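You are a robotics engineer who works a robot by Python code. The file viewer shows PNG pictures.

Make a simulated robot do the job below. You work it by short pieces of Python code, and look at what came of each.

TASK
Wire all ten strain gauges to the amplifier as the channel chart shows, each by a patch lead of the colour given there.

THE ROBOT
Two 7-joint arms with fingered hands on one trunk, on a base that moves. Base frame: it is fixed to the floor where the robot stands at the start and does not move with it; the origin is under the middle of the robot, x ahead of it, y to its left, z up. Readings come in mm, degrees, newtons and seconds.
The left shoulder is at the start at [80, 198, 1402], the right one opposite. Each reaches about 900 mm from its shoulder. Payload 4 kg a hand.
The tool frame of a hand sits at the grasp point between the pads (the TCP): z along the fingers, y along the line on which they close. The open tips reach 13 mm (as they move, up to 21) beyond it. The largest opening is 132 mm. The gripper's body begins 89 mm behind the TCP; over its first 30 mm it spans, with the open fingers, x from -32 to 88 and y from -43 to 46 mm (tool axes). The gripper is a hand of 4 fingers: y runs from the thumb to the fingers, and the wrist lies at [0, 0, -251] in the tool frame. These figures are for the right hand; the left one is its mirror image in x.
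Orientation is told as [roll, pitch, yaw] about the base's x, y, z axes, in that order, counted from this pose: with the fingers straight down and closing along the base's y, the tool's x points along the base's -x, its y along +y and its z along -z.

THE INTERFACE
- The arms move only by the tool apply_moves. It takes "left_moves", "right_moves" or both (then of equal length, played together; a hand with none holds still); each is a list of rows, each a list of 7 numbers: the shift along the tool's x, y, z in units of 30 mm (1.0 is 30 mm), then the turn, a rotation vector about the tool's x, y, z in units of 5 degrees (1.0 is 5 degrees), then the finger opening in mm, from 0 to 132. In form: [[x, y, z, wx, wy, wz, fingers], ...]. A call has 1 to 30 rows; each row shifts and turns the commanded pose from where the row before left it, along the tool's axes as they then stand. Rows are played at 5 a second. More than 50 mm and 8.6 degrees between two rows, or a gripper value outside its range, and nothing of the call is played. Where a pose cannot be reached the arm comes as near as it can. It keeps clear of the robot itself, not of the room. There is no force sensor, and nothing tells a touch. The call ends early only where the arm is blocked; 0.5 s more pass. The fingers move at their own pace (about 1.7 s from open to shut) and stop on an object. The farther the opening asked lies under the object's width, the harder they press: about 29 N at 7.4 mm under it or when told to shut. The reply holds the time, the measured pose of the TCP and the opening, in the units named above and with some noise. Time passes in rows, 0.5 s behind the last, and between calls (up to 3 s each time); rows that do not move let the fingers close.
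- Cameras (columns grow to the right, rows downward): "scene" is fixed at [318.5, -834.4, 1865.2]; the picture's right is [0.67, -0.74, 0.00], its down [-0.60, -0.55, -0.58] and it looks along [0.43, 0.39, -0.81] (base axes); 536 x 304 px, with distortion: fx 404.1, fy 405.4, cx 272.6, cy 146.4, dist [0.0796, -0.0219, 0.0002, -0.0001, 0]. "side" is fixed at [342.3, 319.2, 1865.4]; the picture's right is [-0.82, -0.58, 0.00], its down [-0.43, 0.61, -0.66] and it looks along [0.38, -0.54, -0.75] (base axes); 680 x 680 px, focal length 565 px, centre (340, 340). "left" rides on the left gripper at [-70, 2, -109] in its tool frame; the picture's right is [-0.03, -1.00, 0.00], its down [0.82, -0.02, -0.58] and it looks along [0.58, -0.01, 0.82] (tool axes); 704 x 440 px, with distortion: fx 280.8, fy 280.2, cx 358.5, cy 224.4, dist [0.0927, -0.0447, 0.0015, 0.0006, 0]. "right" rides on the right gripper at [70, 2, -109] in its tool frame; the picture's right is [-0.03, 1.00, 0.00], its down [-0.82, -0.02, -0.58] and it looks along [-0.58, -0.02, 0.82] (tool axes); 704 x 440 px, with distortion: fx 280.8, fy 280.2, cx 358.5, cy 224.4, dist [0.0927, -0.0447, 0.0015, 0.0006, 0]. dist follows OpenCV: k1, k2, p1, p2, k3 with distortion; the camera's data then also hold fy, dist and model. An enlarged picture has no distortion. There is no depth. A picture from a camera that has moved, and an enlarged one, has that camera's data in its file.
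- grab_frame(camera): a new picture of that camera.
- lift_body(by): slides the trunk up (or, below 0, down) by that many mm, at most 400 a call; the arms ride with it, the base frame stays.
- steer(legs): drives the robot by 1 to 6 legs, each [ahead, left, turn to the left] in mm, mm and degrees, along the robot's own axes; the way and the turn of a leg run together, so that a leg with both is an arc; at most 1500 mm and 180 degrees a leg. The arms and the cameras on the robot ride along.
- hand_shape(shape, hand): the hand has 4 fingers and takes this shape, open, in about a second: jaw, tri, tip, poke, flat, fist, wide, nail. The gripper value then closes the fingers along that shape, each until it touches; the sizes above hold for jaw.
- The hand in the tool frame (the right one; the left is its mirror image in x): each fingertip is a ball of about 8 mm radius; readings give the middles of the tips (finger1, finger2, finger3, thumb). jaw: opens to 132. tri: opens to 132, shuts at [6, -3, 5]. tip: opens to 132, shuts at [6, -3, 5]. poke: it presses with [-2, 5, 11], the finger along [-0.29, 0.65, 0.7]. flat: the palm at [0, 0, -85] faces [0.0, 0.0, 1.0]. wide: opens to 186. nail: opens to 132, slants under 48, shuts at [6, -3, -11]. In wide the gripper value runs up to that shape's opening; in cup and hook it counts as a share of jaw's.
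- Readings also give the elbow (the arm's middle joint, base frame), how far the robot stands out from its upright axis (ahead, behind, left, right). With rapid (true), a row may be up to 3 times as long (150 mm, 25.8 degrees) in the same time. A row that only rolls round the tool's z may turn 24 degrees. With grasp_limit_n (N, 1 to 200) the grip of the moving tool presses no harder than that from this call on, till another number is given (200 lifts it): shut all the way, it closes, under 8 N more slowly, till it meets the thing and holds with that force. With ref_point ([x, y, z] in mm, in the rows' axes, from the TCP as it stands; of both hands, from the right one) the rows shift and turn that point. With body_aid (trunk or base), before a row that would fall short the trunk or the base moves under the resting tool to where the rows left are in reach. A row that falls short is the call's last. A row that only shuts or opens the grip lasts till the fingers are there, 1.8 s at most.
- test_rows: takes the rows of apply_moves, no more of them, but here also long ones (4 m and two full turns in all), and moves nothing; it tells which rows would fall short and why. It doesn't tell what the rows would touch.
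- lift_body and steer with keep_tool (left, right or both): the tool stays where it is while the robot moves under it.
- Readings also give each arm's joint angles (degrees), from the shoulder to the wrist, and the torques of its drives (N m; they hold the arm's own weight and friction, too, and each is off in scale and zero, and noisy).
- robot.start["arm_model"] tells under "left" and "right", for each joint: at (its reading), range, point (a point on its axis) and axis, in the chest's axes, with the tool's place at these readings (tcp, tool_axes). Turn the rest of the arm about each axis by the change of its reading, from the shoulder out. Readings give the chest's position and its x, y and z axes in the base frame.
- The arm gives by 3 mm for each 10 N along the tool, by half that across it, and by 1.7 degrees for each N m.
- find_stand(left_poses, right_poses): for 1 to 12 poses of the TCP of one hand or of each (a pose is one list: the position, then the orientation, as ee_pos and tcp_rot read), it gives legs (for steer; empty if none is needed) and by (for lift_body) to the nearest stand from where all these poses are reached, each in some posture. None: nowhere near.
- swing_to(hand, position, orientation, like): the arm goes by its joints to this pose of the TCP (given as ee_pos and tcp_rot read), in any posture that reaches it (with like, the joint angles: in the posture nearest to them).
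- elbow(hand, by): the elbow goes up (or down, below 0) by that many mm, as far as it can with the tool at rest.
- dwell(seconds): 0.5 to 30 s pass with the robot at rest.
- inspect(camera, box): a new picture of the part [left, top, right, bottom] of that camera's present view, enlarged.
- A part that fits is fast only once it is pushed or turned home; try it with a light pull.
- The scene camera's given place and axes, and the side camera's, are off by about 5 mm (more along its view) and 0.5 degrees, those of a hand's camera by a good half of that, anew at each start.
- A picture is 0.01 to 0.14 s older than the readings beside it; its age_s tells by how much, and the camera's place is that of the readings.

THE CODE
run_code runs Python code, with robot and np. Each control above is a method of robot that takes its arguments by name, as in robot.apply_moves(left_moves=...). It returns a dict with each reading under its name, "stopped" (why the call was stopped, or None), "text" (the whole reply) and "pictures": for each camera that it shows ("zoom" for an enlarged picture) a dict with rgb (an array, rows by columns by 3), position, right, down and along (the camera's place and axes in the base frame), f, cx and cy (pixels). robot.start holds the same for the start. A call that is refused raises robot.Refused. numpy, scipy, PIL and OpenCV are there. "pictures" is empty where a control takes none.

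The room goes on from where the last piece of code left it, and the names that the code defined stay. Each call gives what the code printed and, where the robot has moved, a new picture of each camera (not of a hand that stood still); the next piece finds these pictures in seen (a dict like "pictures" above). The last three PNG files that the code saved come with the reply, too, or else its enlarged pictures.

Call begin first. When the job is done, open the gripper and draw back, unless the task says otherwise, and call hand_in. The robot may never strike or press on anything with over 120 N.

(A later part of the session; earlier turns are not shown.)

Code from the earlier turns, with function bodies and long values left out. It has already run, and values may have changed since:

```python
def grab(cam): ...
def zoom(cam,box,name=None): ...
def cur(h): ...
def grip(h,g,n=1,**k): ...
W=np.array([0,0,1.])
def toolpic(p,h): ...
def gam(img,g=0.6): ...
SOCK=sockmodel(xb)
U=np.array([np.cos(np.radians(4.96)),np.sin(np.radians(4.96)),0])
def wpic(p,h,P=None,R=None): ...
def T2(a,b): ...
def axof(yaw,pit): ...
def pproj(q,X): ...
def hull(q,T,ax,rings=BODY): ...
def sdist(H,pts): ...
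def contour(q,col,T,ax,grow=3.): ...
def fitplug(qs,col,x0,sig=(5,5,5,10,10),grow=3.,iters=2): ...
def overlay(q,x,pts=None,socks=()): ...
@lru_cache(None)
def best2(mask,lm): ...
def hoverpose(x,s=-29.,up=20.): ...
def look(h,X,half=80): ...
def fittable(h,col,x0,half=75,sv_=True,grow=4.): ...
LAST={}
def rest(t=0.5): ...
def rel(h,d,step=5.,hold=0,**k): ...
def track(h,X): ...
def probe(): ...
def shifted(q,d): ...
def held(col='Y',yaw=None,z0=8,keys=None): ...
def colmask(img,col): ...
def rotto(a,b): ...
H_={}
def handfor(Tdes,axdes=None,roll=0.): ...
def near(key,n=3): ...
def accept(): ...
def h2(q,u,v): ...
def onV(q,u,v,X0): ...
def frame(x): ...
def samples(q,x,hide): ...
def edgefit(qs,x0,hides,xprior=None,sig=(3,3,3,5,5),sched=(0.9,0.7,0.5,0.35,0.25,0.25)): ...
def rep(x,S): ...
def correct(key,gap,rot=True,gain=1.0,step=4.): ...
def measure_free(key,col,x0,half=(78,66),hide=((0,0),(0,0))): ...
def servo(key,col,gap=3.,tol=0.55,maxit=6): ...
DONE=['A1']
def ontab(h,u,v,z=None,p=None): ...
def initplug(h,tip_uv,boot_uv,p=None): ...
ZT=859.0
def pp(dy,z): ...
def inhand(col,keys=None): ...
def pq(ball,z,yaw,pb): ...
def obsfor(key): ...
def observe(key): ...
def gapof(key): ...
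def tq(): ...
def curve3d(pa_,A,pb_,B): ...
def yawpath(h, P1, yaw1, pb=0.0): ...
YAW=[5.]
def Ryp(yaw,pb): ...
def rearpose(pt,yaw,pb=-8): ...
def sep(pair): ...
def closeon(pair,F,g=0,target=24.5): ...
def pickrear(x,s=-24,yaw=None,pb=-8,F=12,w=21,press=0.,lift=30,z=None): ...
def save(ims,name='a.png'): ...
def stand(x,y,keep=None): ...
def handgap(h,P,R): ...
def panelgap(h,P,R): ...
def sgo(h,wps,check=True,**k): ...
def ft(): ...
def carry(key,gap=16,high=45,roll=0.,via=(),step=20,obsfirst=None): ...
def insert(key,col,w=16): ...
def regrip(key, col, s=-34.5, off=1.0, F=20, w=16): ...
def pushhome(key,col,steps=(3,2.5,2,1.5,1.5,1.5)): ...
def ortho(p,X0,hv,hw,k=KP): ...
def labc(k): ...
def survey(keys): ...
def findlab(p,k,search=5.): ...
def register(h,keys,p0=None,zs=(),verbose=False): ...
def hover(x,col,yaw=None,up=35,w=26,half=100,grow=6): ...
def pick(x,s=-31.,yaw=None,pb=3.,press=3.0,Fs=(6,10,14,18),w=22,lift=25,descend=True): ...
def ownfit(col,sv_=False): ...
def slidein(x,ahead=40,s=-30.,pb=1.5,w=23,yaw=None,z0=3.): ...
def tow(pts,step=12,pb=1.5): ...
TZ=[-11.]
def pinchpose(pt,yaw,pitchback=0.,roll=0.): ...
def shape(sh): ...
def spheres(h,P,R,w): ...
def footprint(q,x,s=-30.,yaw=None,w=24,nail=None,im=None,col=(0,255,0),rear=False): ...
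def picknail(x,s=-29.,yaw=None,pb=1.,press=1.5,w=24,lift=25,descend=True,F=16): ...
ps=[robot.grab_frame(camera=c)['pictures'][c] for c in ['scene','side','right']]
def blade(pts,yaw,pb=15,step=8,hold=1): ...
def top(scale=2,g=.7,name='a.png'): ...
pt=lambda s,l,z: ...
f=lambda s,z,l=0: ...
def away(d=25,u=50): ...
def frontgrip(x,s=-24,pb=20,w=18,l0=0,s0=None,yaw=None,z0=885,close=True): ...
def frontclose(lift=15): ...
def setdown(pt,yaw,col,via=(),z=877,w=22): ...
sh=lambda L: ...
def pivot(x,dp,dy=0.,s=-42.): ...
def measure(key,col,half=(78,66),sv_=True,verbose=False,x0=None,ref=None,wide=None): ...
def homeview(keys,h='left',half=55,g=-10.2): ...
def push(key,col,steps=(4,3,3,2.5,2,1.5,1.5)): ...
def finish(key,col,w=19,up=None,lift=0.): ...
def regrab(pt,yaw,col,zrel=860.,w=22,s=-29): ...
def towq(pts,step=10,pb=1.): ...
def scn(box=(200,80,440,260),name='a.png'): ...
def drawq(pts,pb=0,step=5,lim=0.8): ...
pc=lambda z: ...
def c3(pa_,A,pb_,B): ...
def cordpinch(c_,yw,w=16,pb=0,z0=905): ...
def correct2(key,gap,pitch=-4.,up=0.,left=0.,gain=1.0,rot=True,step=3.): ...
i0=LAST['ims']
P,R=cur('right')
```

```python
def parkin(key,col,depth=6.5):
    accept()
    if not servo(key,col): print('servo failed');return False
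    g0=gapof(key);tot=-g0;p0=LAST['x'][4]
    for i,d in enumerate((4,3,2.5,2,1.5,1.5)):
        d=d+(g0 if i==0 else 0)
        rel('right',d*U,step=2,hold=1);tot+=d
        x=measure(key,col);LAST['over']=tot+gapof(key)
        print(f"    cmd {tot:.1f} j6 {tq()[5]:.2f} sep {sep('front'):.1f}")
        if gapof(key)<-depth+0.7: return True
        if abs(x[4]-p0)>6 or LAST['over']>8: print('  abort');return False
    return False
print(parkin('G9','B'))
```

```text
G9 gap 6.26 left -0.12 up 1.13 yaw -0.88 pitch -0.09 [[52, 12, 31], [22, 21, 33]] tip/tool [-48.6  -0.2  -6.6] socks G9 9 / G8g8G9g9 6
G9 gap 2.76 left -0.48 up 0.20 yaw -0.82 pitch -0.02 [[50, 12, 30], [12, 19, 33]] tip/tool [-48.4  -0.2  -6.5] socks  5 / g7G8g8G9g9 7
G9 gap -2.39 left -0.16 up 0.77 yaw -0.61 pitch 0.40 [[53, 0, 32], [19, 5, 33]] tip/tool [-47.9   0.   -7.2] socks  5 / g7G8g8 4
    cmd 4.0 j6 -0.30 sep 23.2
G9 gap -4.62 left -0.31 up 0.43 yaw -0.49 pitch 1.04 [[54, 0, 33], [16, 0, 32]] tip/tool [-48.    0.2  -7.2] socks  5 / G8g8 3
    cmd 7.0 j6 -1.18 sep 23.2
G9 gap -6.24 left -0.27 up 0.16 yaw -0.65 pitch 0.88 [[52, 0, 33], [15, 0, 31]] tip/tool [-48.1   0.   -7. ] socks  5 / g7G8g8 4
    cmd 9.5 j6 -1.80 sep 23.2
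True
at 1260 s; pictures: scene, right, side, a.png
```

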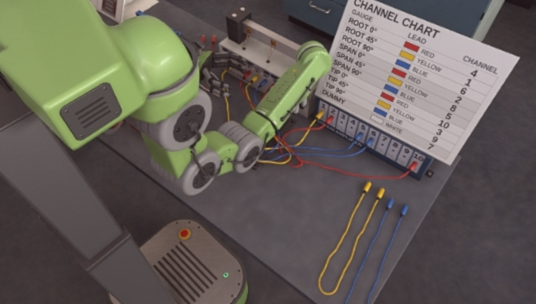

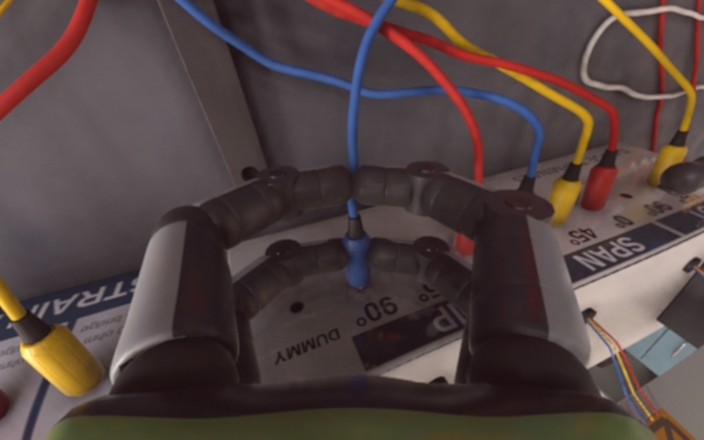

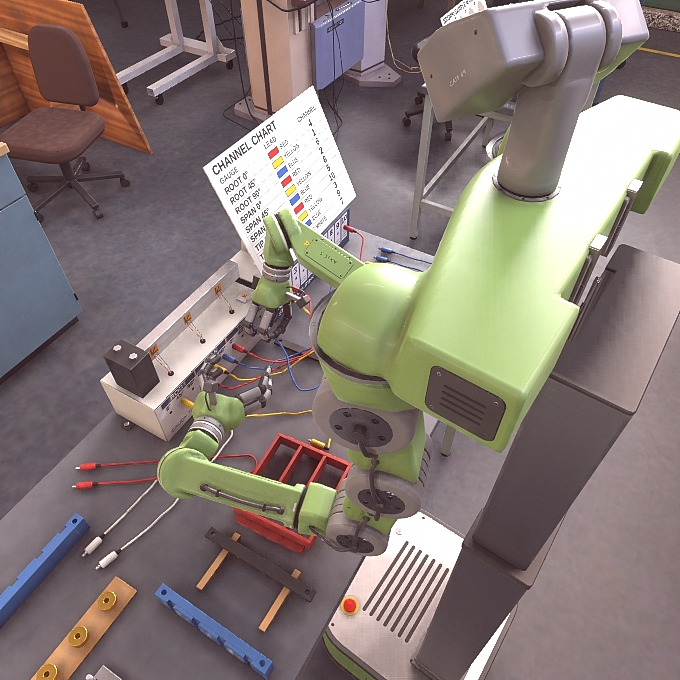

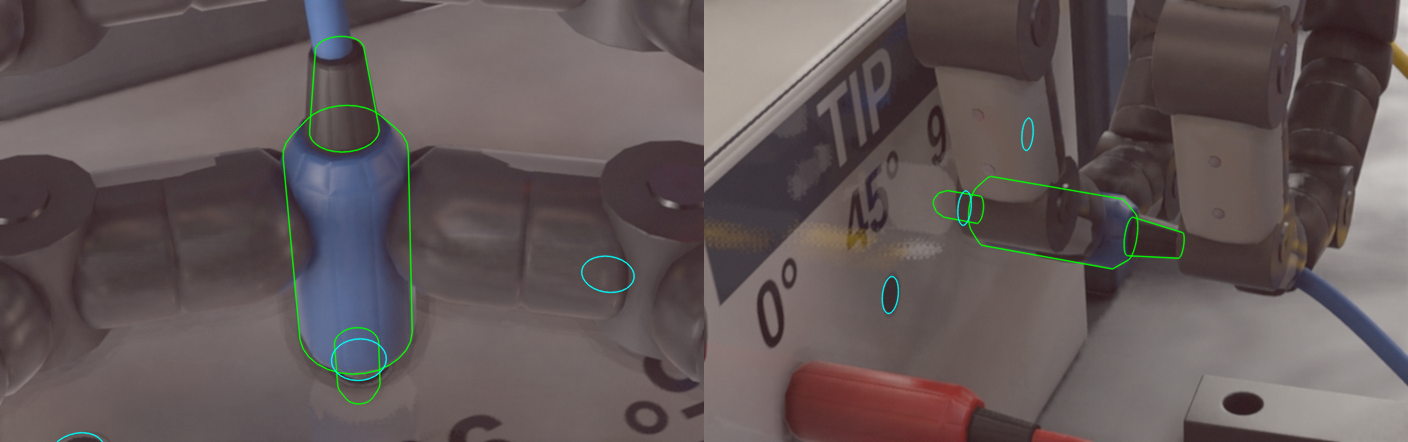

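```python
def tojaw(key,col,w=22):
    g=gapof(key);rel('right',-(LAST['over']-0.3)*U,step=2,hold=1)
    grip('right',w,2,grasp_limit_n=200)
    P,R=cur('right');rel('right',-8*U-30*R[:,2],step=6,hold=1)
    P1,R1=pinchpose(SOCK[key]-62*U+55*W,4.96,0);P1=P1+[0,0,TZ[0]*-1*0+0]
    sgo('right',[(P1+[0,0,16],R1)],step=10,astep=5,hold=1)
    shape('jaw');grip('right',24,2)
    sgo('right',[pinchpose(SOCK[key]-(g+36)*U+22*W,4.96,0)],step=8,hold=2)
    return measure_free(key,col,[*(SOCK[key]-g*U),5,2])
import inspect as _i
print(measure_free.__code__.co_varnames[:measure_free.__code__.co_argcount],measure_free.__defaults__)
print(pinchpose([900,0,900],4.96,0), TZ)
```

```text
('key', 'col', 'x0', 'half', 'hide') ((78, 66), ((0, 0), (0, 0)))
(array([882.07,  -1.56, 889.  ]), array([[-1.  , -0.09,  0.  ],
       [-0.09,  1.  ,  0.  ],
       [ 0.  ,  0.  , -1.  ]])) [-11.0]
at 1260 s; pictures: none, as the robot has not moved
```

```python
x=tojaw('G9','B'); print(ft())
```

```text
G9 gap -5.70 left 0.20 up 0.22 yaw 0.67 pitch -0.39 | gap -6.05 left -0.37 up 0.12 yaw -0.28 pitch 0.55 [[112, 0, 30], [70, 0, 32]]
front sep 39.8 z 5.7 rear sep 40.4 z 5.4 tcp z 943.0 j3 11.14 j4 5.4
at 1271 s; pictures: scene, right, side, a.png
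```

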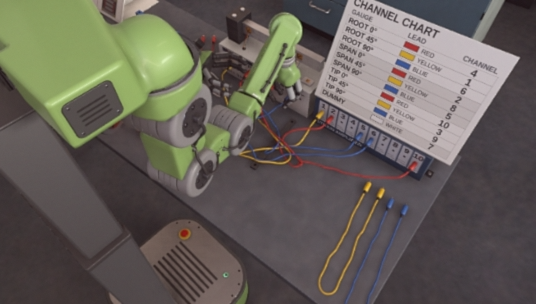

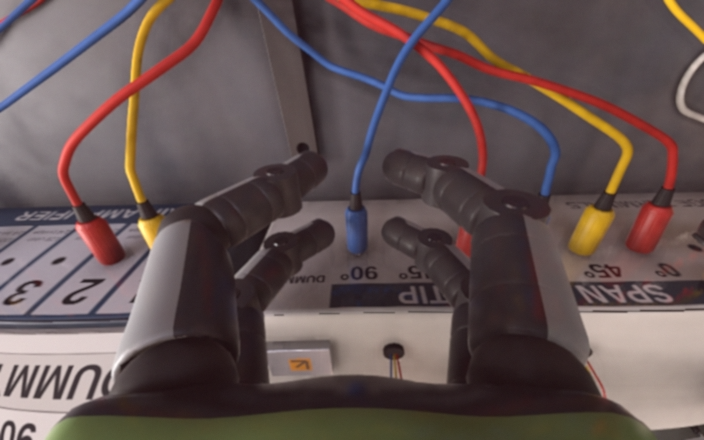

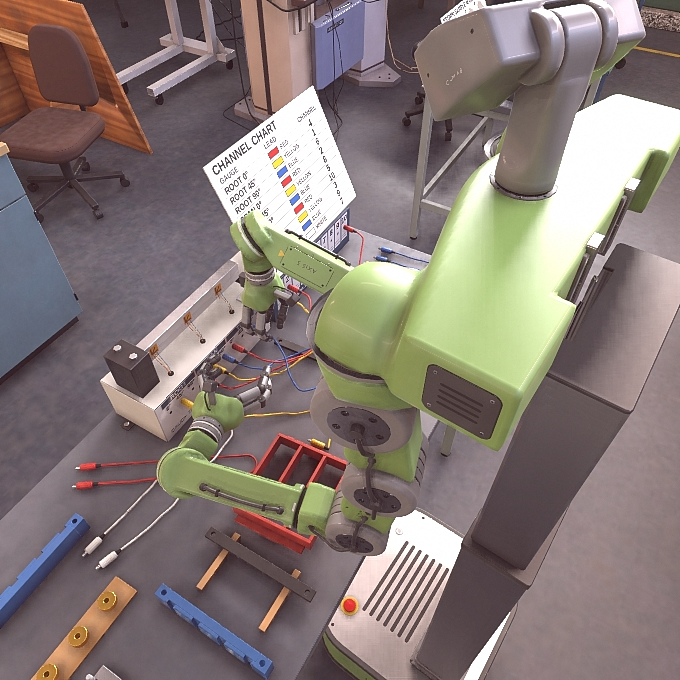

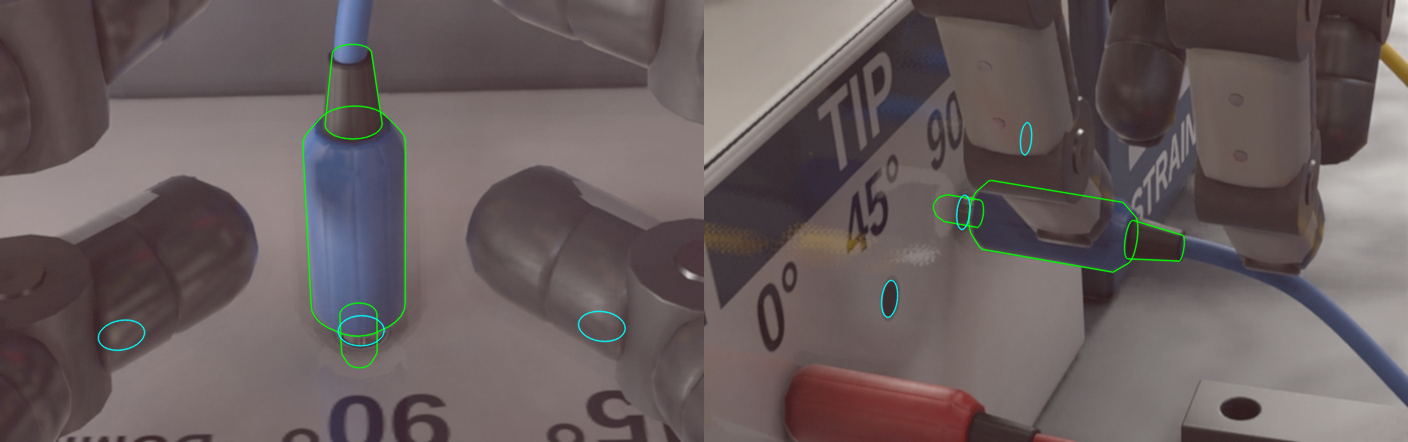

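```python
grip('right',20,2);regrip('G9','B',s=-32.5,F=20); i0=LAST['ims']
rel('right',-8*U,step=2,hold=1);measure('G9','B');print(tq(),ft())
rel('right',-12*U,step=3,hold=2);measure('G9','B');print(tq(),ft());save(i0,'b.png')
```

```text
G9 gap -5.29 left 0.52 up 1.04 yaw 0.13 pitch 0.73 | gap -6.23 left 0.09 up -0.27 yaw -0.37 pitch -0.25 [[102, 0, 30], [19, 0, 32]]
  pinch in tool [-18.27   1.15   5.91]
   front sep 21.8 z 4.8 rear sep 14.1 z 6.1 tcp z 922.8 j3 11.49 j4 5.51
G9 gap -5.15 left 0.47 up 1.07 yaw -0.35 pitch 0.20 [[48, 0, 34], [21, 0, 20]] tip/tool [-50.2   1.1   4.3] socks  6 / g7G8g8 4
G9 gap 2.26 left 0.40 up 1.33 yaw -0.75 pitch 1.15 [[67, 12, 27], [21, 21, 19]] tip/tool [-50.6   1.    3.7] socks  5 / g7G8g8G9g9 6
[-0.03, 16.45, 11.39, 5.04, -0.02, 0.14, -0.06] front sep 22.5 z 4.7 rear sep 14.1 z 6.1 tcp z 922.6 j3 11.39 j4 5.04
G9 gap 13.71 left 0.75 up 0.95 yaw -0.83 pitch 1.00 [[66, 15, 29], [19, 25, 17]] tip/tool [-50.6   1.    3.9] socks G8G9G10 11 / G8g8G9g9G10 8
[0.17, 15.92, 11.08, 4.91, 0.02, 0.1, -0.05] front sep 22.5 z 4.7 rear sep 14.1 z 6.1 tcp z 922.0 j3 11.08 j4 4.91
at 1280 s; pictures: scene, right, side, a.png, b.png
```

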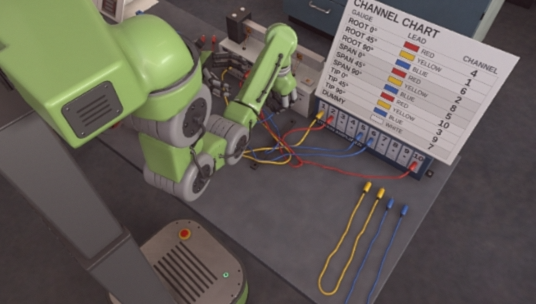

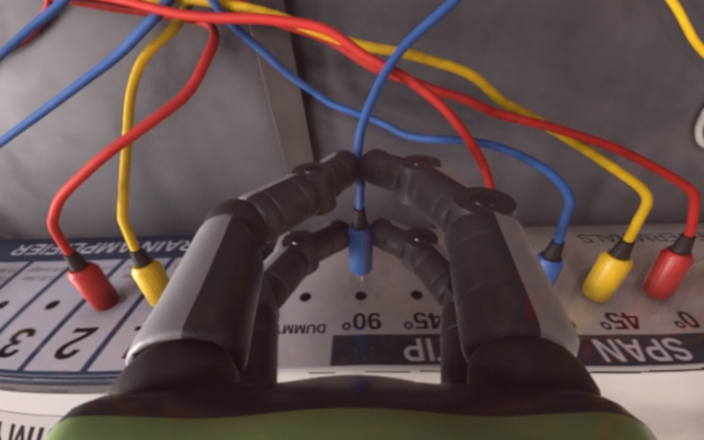

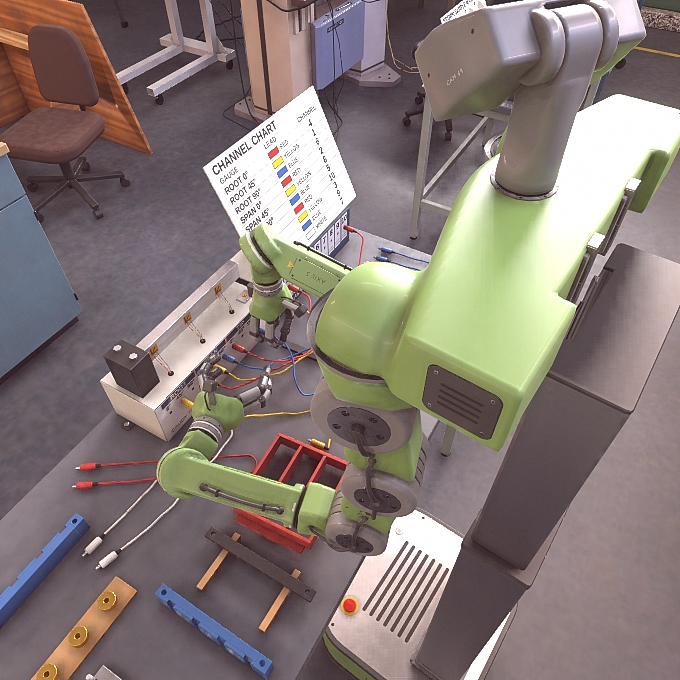

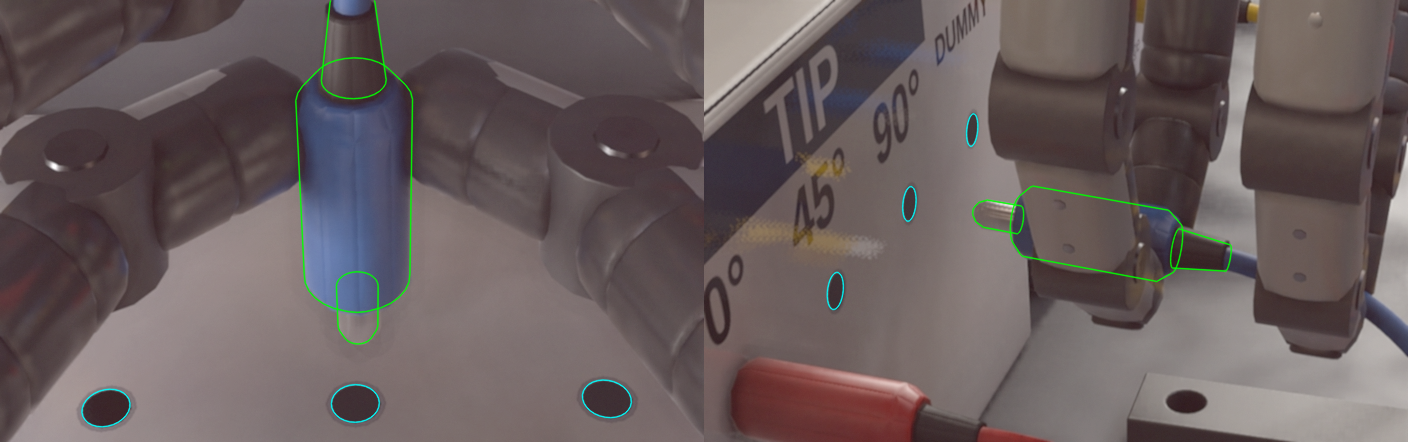

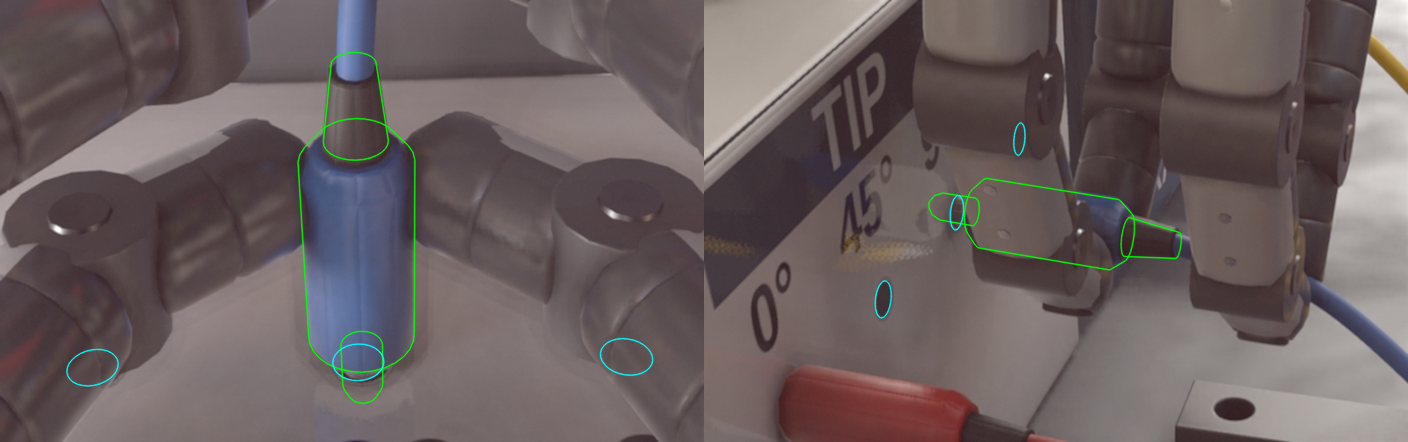

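```python
accept(); P,R=cur('right'); sgo('right',[(P-30*U+35*W,R)],step=10,hold=0)
carry('G3',roll=0,high=40,obsfirst=True); measure('G3','B')
```

```text
left [908.5, 63.6, 974.3] [0.6, -80.1, -66.7] w 91.1 q [47.5, 7.2, 8.6, 77.2, 141.8, -149.5, 60.1] el [596.9, 64.7, 1039.6]
base [448.2, -209.5, -0.3] chest [451.3, -206.1, 1356.5] t 1283.8
front sep 22.5 z 4.7 rear sep 14.1 z 6.1 tcp z 923.5 j3 11.28 j4 5.79
G3 gap 16.29 left -2.50 up 1.76 yaw 0.18 pitch 0.72 [[57, 17, 28], [23, 15, 19]] tip/tool [-50.3   1.1   2.9] socks G3 8 / G1g2G3g3g4 7
at 1288 s; pictures: scene, right, left, side, a.png
```

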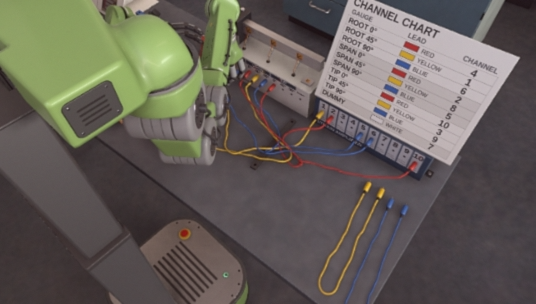

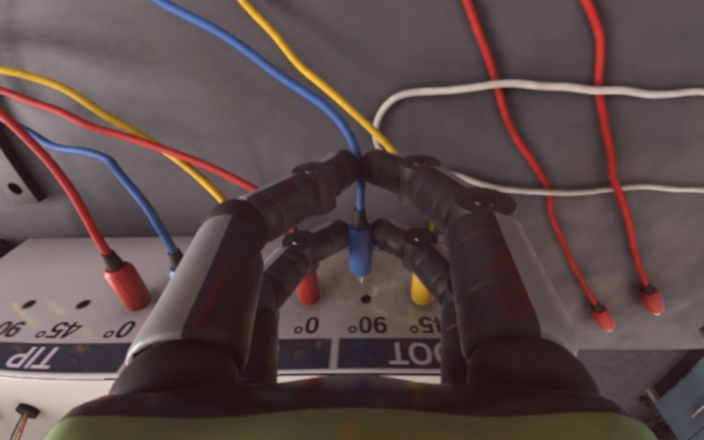

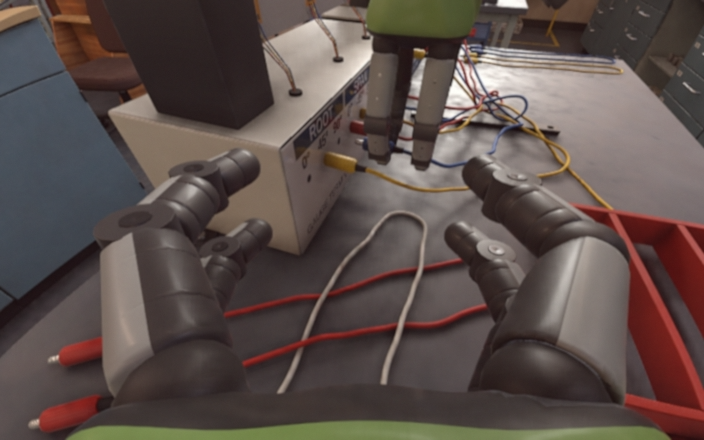

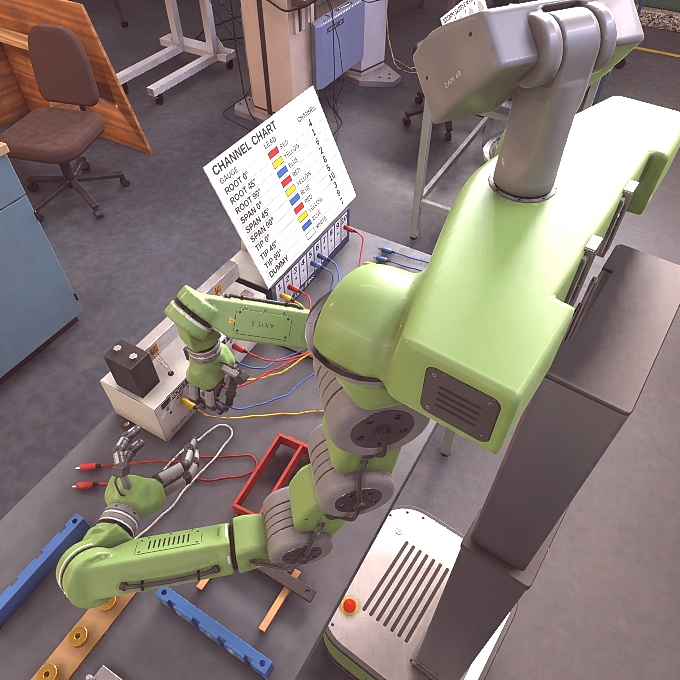

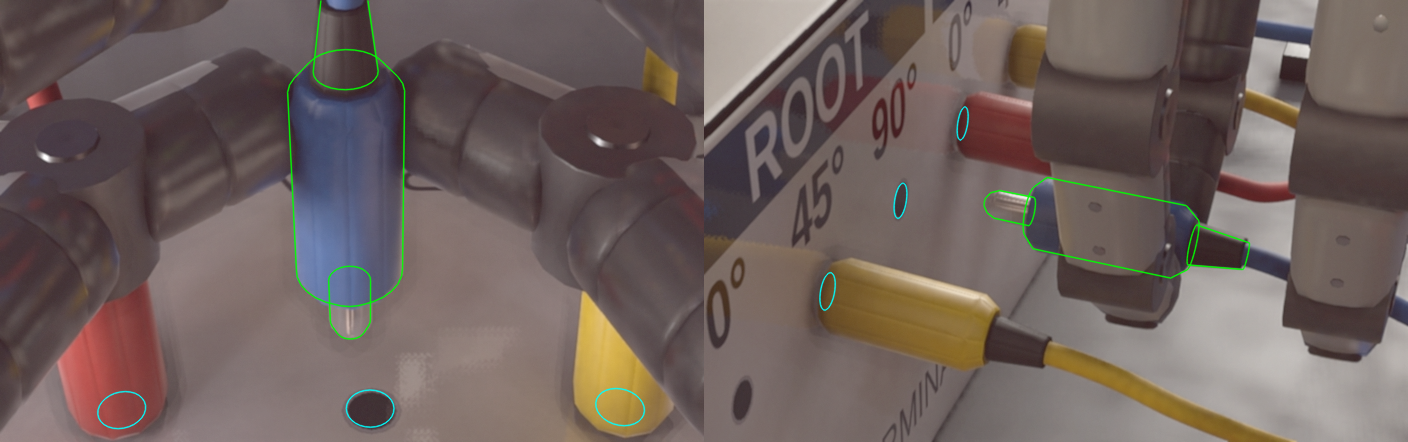

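```python
print(insert('G3','B',w=18)); print(DONE)
```

```text
G3 gap 6.50 left 0.67 up 0.81 yaw 0.30 pitch 0.55 [[56, 16, 30], [37, 21, 16]] tip/tool [-50.3   1.1   2.9] socks G3 8 / G1g1g2G3g3 7
G3 gap 2.92 left 0.57 up 0.23 yaw 0.30 pitch 0.68 [[60, 16, 33], [34, 23, 16]] tip/tool [-50.3   1.1   2.8] socks  5 / G1g1g2G3g3 7
G3 gap 3.23 left -0.23 up -0.47 yaw 0.35 pitch 0.76 [[61, 17, 31], [33, 24, 16]] tip/tool [-50.4   1.1   2.8] socks  6 / G1g1g2G3g3 7
G3 gap -0.60 left 0.19 up 1.21 yaw 0.38 pitch 2.05 [[61, 4, 22], [29, 11, 16]] tip/tool [-50.1   1.1   2. ] socks  4 / G1g1g2 4
    cmd 4.0 j2 23.1 j6 -1.11 j1 1.7 sep 22.5
G3 gap -3.24 left 0.04 up 1.00 yaw 0.14 pitch 1.47 [[64, 0, 27], [25, 4, 17]] tip/tool [-49.9   1.    2.3] socks  4 / G1g1g2 4
    cmd 7.0 j2 25.2 j6 -1.81 j1 1.7 sep 21.8
G3 gap -4.52 left 0.26 up 1.10 yaw -0.23 pitch 2.44 [[56, 0, 29], [29, 2, 17]] tip/tool [-49.7   0.8   1.8] socks  4 / G1g1g2 4
    cmd 10.0 j2 26.4 j6 -2.76 j1 2.9 sep 21.8
G3 gap -8.02 left 0.44 up 1.33 yaw -0.00 pitch 2.31 [[62, 0, 32], [23, 0, 17]] tip/tool [-49.7   1.    1.7] socks  4 / G1g1g2 4
    cmd 12.5 j2 25.5 j6 -2.30 j1 3.3 sep 21.8
G3 gap -9.19 left 0.50 up 1.31 yaw 0.14 pitch 2.16 [[68, 0, 29], [22, 0, 17]] tip/tool [-50.    1.    1.9] socks  4 / G1g1g2 4
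    cmd 14.5 j2 27.0 j6 -2.86 j1 3.0 sep 21.8
G3 gap -9.58 left 0.49 up 1.46 yaw 0.07 pitch 2.11 [[68, 0, 31], [24, 0, 19]] tip/tool [-50.    0.9   2. ] socks  4 / G1g1g2 4
    cmd 16.0 j2 27.6 j6 -3.33 j1 3.7 sep 21.8
G3 gap -9.52 left 0.47 up 1.14 yaw 0.58 pitch 1.53 [[68, 0, 33], [27, 0, 19]] tip/tool [-50.6   1.3   2.3] socks  4 / G1g1g2 4
   pull j6 1.02
   seat j6 -3.24
G3 gap -9.77 left 0.58 up 0.82 yaw 1.23 pitch 1.15 | gap -10.10 left -0.17 up 1.17 yaw -0.07 pitch 1.73 [[90, 0, 30], [80, 0, 23]]
True
['A1', 'G2', 'A2', 'A5', 'G4', 'G5', 'G6', 'G7', 'A10', 'A6', 'G3']
at 1302 s; pictures: scene, right, side, a.png
```

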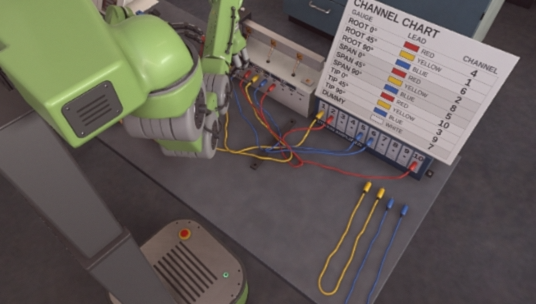

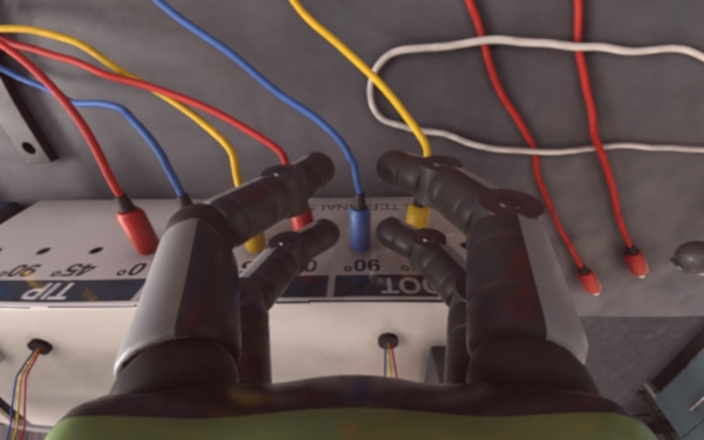

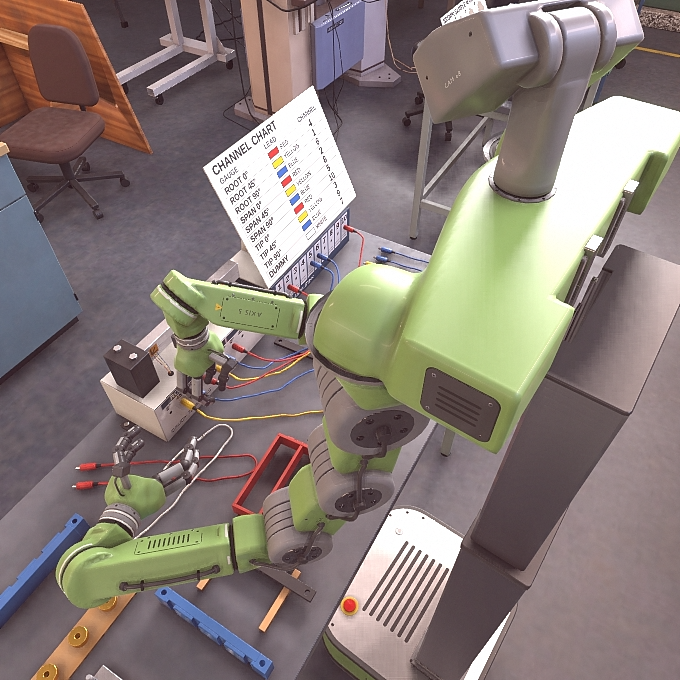

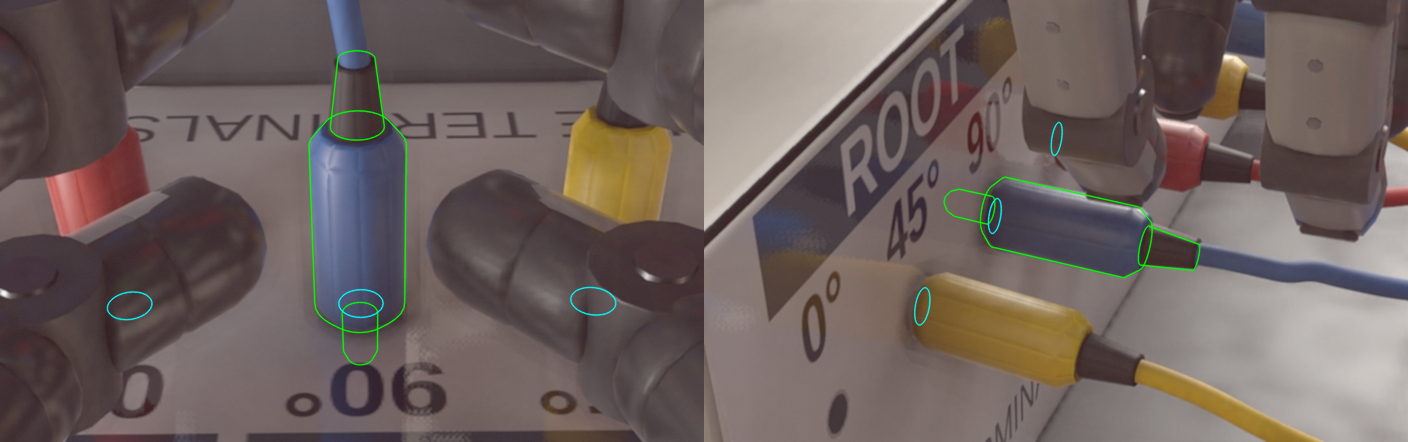

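```python
away(30,50); P,R=cur('right'); print(P)
sgo('right',[pinchpose([900,-300,1010],5,0)],step=25,hold=0)
shape('nail'); grip('right',24,2)
observe('G7')
stand(447,-340,keep='both')
sgo('right',[pinchpose([880,-640,1020],5,0)],step=25,hold=3)
q=top()
```

```text
[ 916.4  -85.6 1001.9]
left [904.5, -72.4, 972.3] [0.7, -82.0, -70.4] w 91.1 q [31.1, -4.3, 5.2, 92.9, 127.0, -125.8, 46.6] el [554.5, 1.6, 1021.9]
base [448.2, -209.5, -0.3] chest [450.9, -206.9, 1358.9] t 1311.3
base [447.9, -338.4, -0.5]
at 1318 s; pictures: scene, right, left, side, a.png
```

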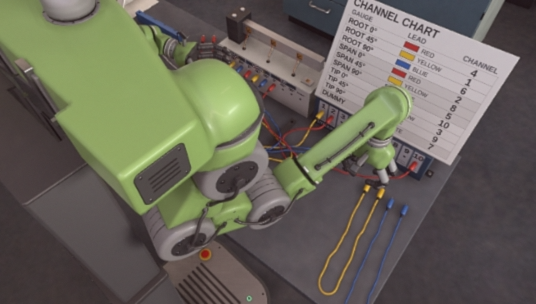

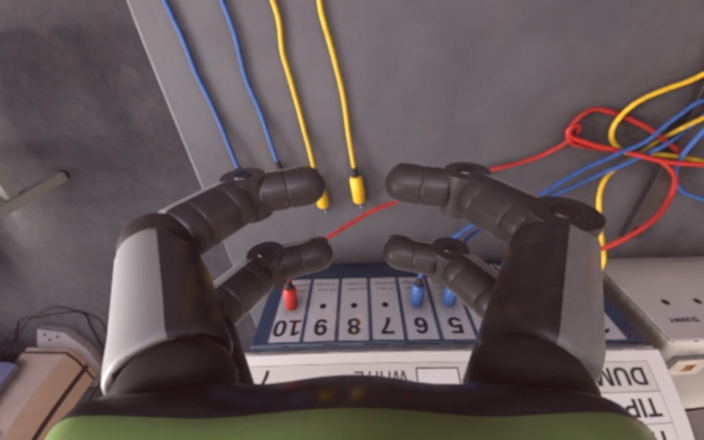

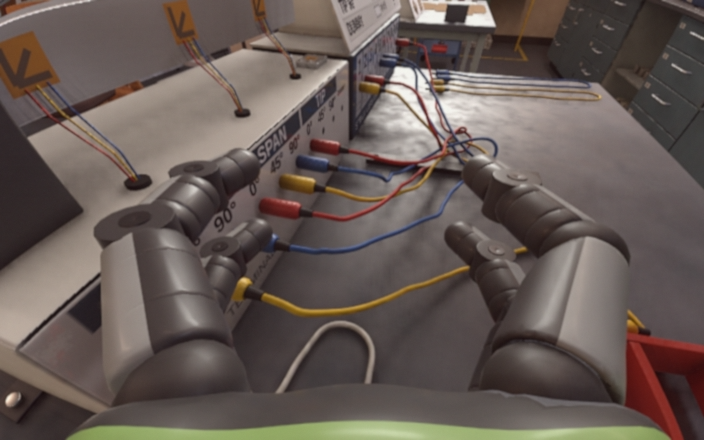

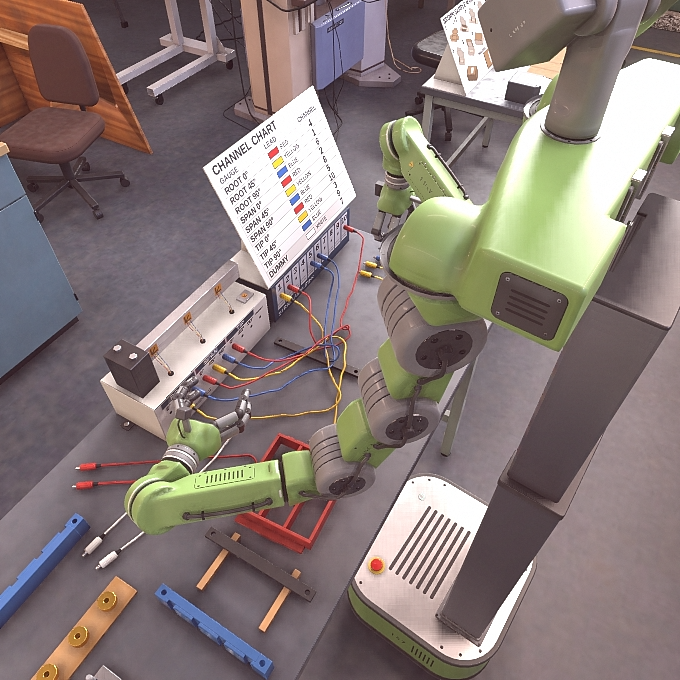

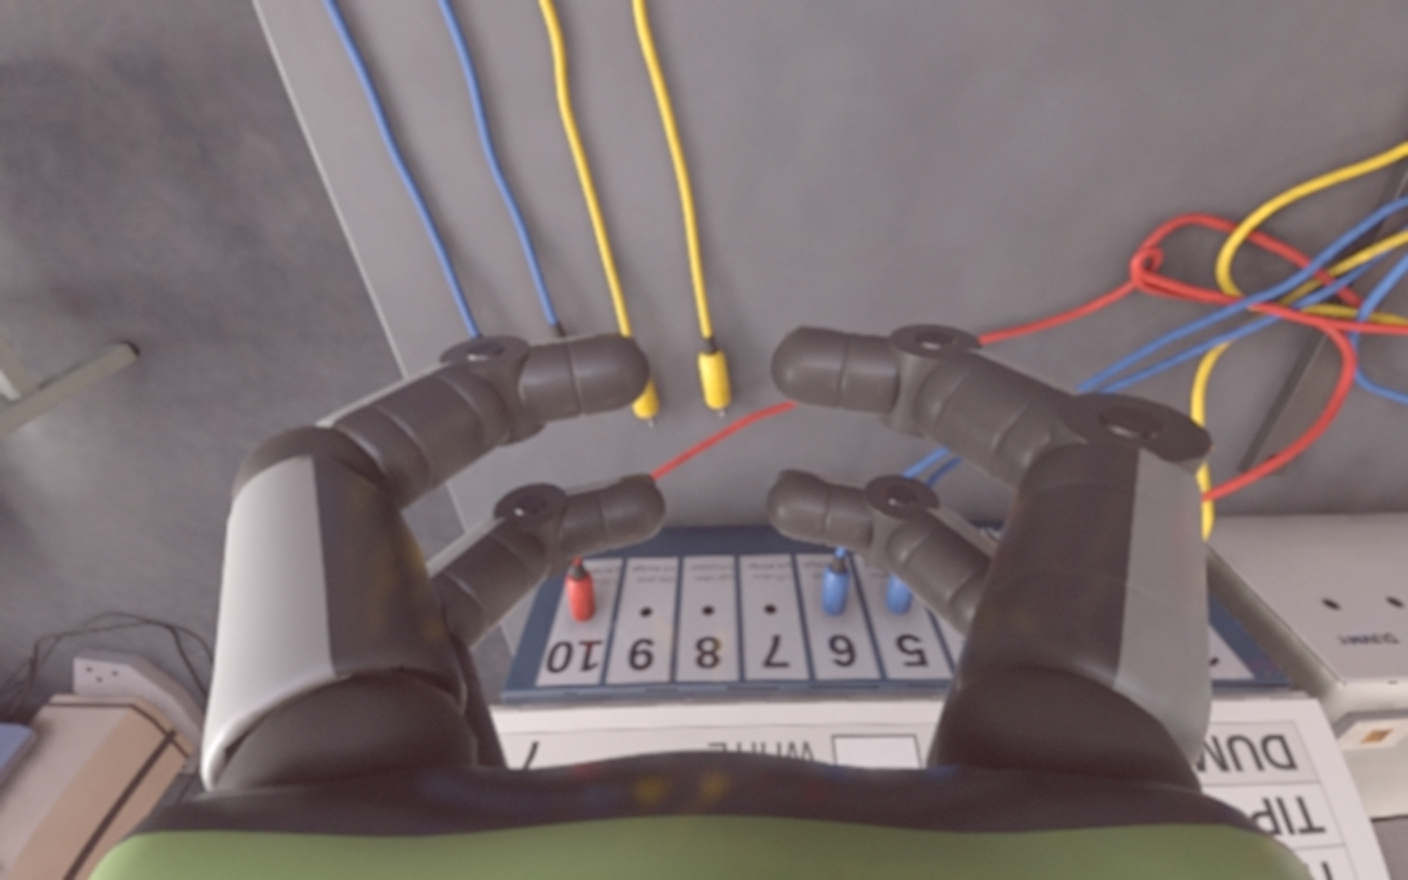

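```python
x0=initplug('right',(361.5,208),(354,170),q);print(x0)
shape('jaw');grip('right',22,2)
x=hover(x0,'Y',up=55,w=22,grow=7);print(x)
q=wpic(grab('right'),'right');save([LAST['tab'],footprint(q,x,-31,w=22)])
```

```text
[ 958.42 -633.45  855.2    12.92    0.  ]
table fit [ 958.05 -632.73  855.2    12.01   -0.  ] [52.]
[ 958.05 -632.73  855.2    12.01   -0.  ]
at 1324 s; pictures: scene, right, side, a.png
```

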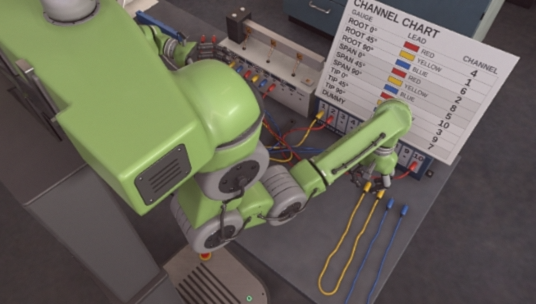

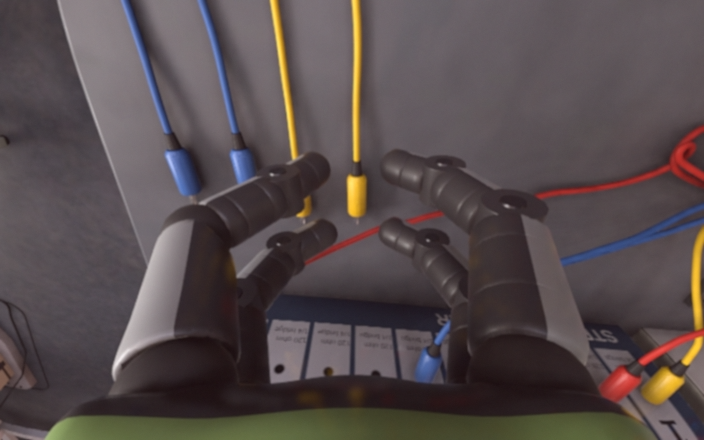

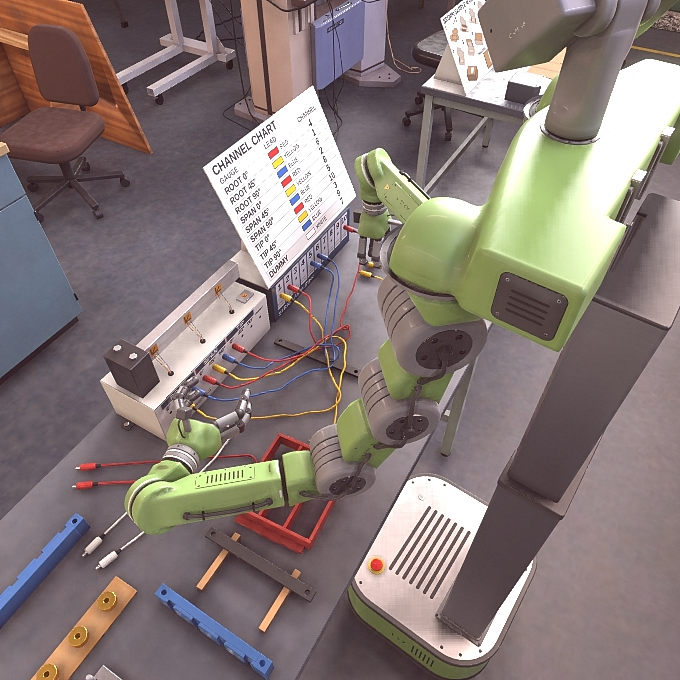

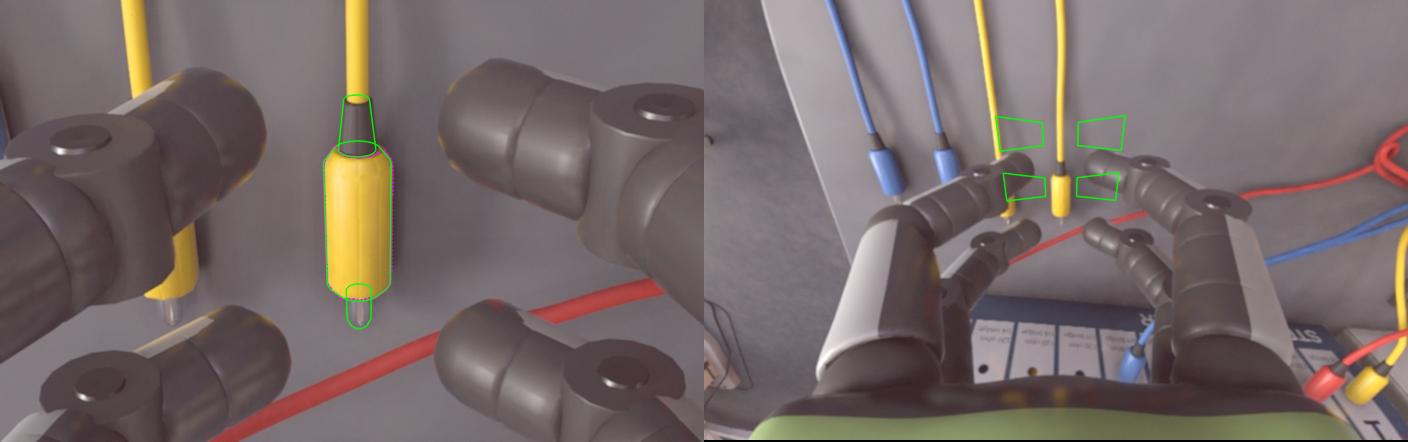

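```python
ps=wpic(grab('side'),'side')
_=c3(q,[(310,260),(340,245),(376,231),(425,217),(545,195),(600,186),(660,171)],ps,[(352,229),(361,236),(360,250),(356,275),(349,295),(345,308),(346,325)])
```

```text
Traceback (most recent call last):
  File "code213", line 1, in <module>
    ps=wpic(grab('side'),'side')
  File "code26", line 20, in wpic
    if P is None: P,R=cur(h)
                      ~~~^^^
  File "code10", line 8, in cur
    def cur(h): return pose(ST['r'],h)
                       ~~~~^^^^^^^^^^^
  File "code8", line 6, in pose
    def pose(r,h): return np.array(r[h+'_ee_pos'],float),Rof(r[h+'_tcp_rot'])
                                   ~^^^^^^^^^^^^^
KeyError: 'side_ee_pos'
at 1324 s; pictures: none, as the robot has not moved
```

```python
ps=grab('side')
_=c3(q,[(310,260),(340,245),(376,231),(425,217),(545,195),(600,186),(660,171)],ps,[(352,229),(361,236),(360,250),(356,275),(349,295),(345,308),(346,325)])
```

```text
[[971.0, -662.0, 889.0], [963.0, -644.0, 877.0], [951.0, -620.0, 871.0], [940.0, -585.0, 857.0], [909.0, -508.0, 852.0], [893.0, -486.0, 862.0], [876.0, -464.0, 868.0]]
at 1324 s; pictures: none, as the robot has not moved
```

```python
def shiftjaw(x,dst,yaw,col,s=-31,w=22,via=(),z=863):
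    ax=axof(x[3],0);pt=x[:3]+s*ax;f=lambda p,z,yw:pinchpose([p[0],p[1],z],yw,3)
    sgo('right',[f(pt,ZT+14,x[3])],step=8,hold=2);sgo('right',[f(pt,ZT+0.5,x[3])],step=4,hold=1);print(ft())
    grip('right',16,2);sgo('right',[f(pt,ZT-1.5,x[3])],step=2,hold=0)
    grip('right',0,2,grasp_limit_n=5);rest(.8);print(ft());a=gam(zoom('right',[150,50,570,320])['rgb'],.7)
    sgo('right',[f(pt,z,x[3])]+[f(v,v[2],v[3]) for v in via]+[f(dst,z,yaw)],step=5,astep=4,hold=2);print(ft());YAW[0]=yaw
    sgo('right',[f(dst,859.5,yaw)],step=3,hold=1);grip('right',w,2,grasp_limit_n=200);rest(.5)
    sgo('right',[f(dst,900,yaw)],step=8,hold=2)
    x=np.array([*(np.array([dst[0],dst[1],855.2])-s*axof(yaw,0)),yaw,0]);x=fittable('right',col,x,half=90,sv_=False,grow=9);x=fittable('right',col,x,half=90,sv_=False,grow=4)
    save([a,LAST['tab']]);return x
x=shiftjaw(x,[885,-592],14,'Y')
```

```text
front sep 36.5 z 5.3 rear sep 37.9 z 4.9 tcp z 863.9 j3 10.14 j4 5.4
front sep 24.2 z 6.2 rear sep 12.3 z 4.8 tcp z 865.3 j3 9.08 j4 4.42
front sep 24.2 z 6.2 rear sep 12.3 z 4.8 tcp z 868.3 j3 9.73 j4 5.09
table fit [ 915.64 -586.25  855.2    13.99   -0.  ] [66.]
table fit [ 915.67 -586.28  855.2    13.87   -0.  ] [63.]
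at 1339 s; pictures: scene, right, side, a.png
```

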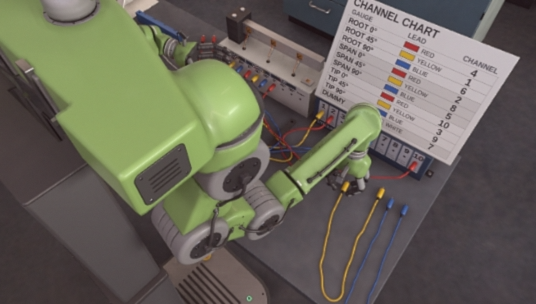

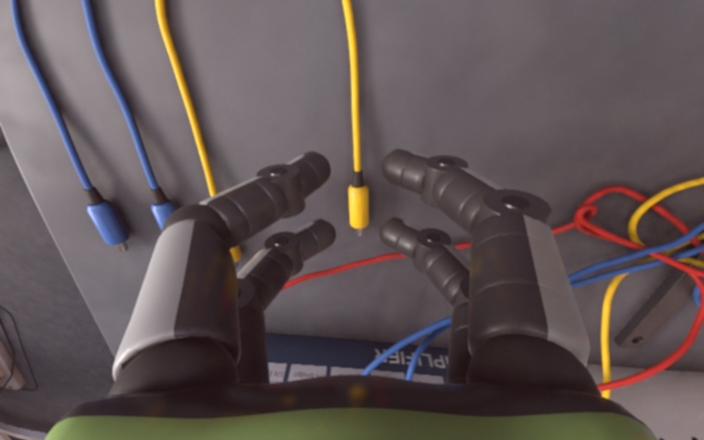

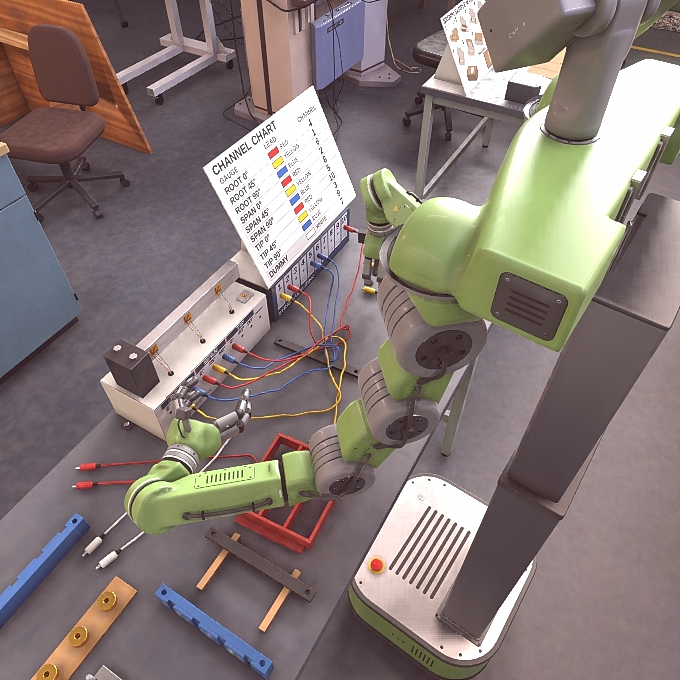

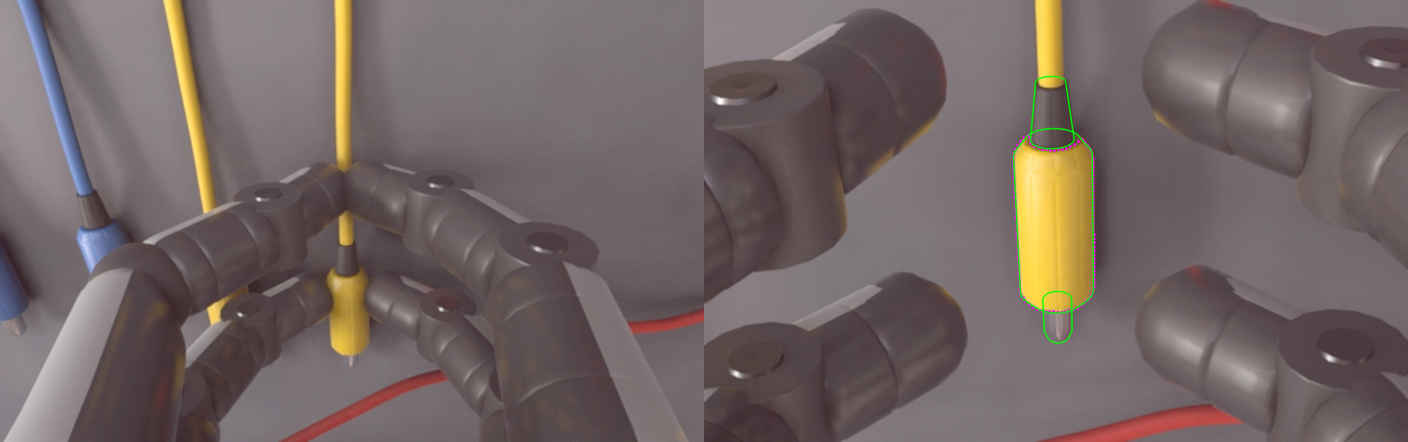

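```python
rel('right',[0,0,25],step=10,hold=0);shape('nail');grip('right',22,2)
x=hover(x,'Y',up=25,w=22,grow=4,half=80)
print(picknail(x,s=-31,w=22,descend=False))
```

```text
table fit [ 915.96 -585.75  855.2    13.92   -0.  ] [65.]
down front sep 37.4 z -10.9 rear sep 36.8 z -10.7 tcp z 848.8 j3 10.16 j4 5.77
5N front sep 24.0 z -10.7 rear sep 13.9 z -9.7 tcp z 848.8 j3 9.8 j4 5.26
9N front sep 23.8 z -11.6 rear sep 13.9 z -9.7 tcp z 848.7 j3 10.0 j4 5.24
up front sep 23.8 z -11.6 rear sep 13.9 z -9.7 tcp z 872.3 j3 10.08 j4 5.14
firm front sep 24.0 z -12.3 rear sep 13.9 z -9.7 tcp z 872.3 j3 10.0 j4 5.26
True
at 1355 s; pictures: scene, right, side, a.png
```

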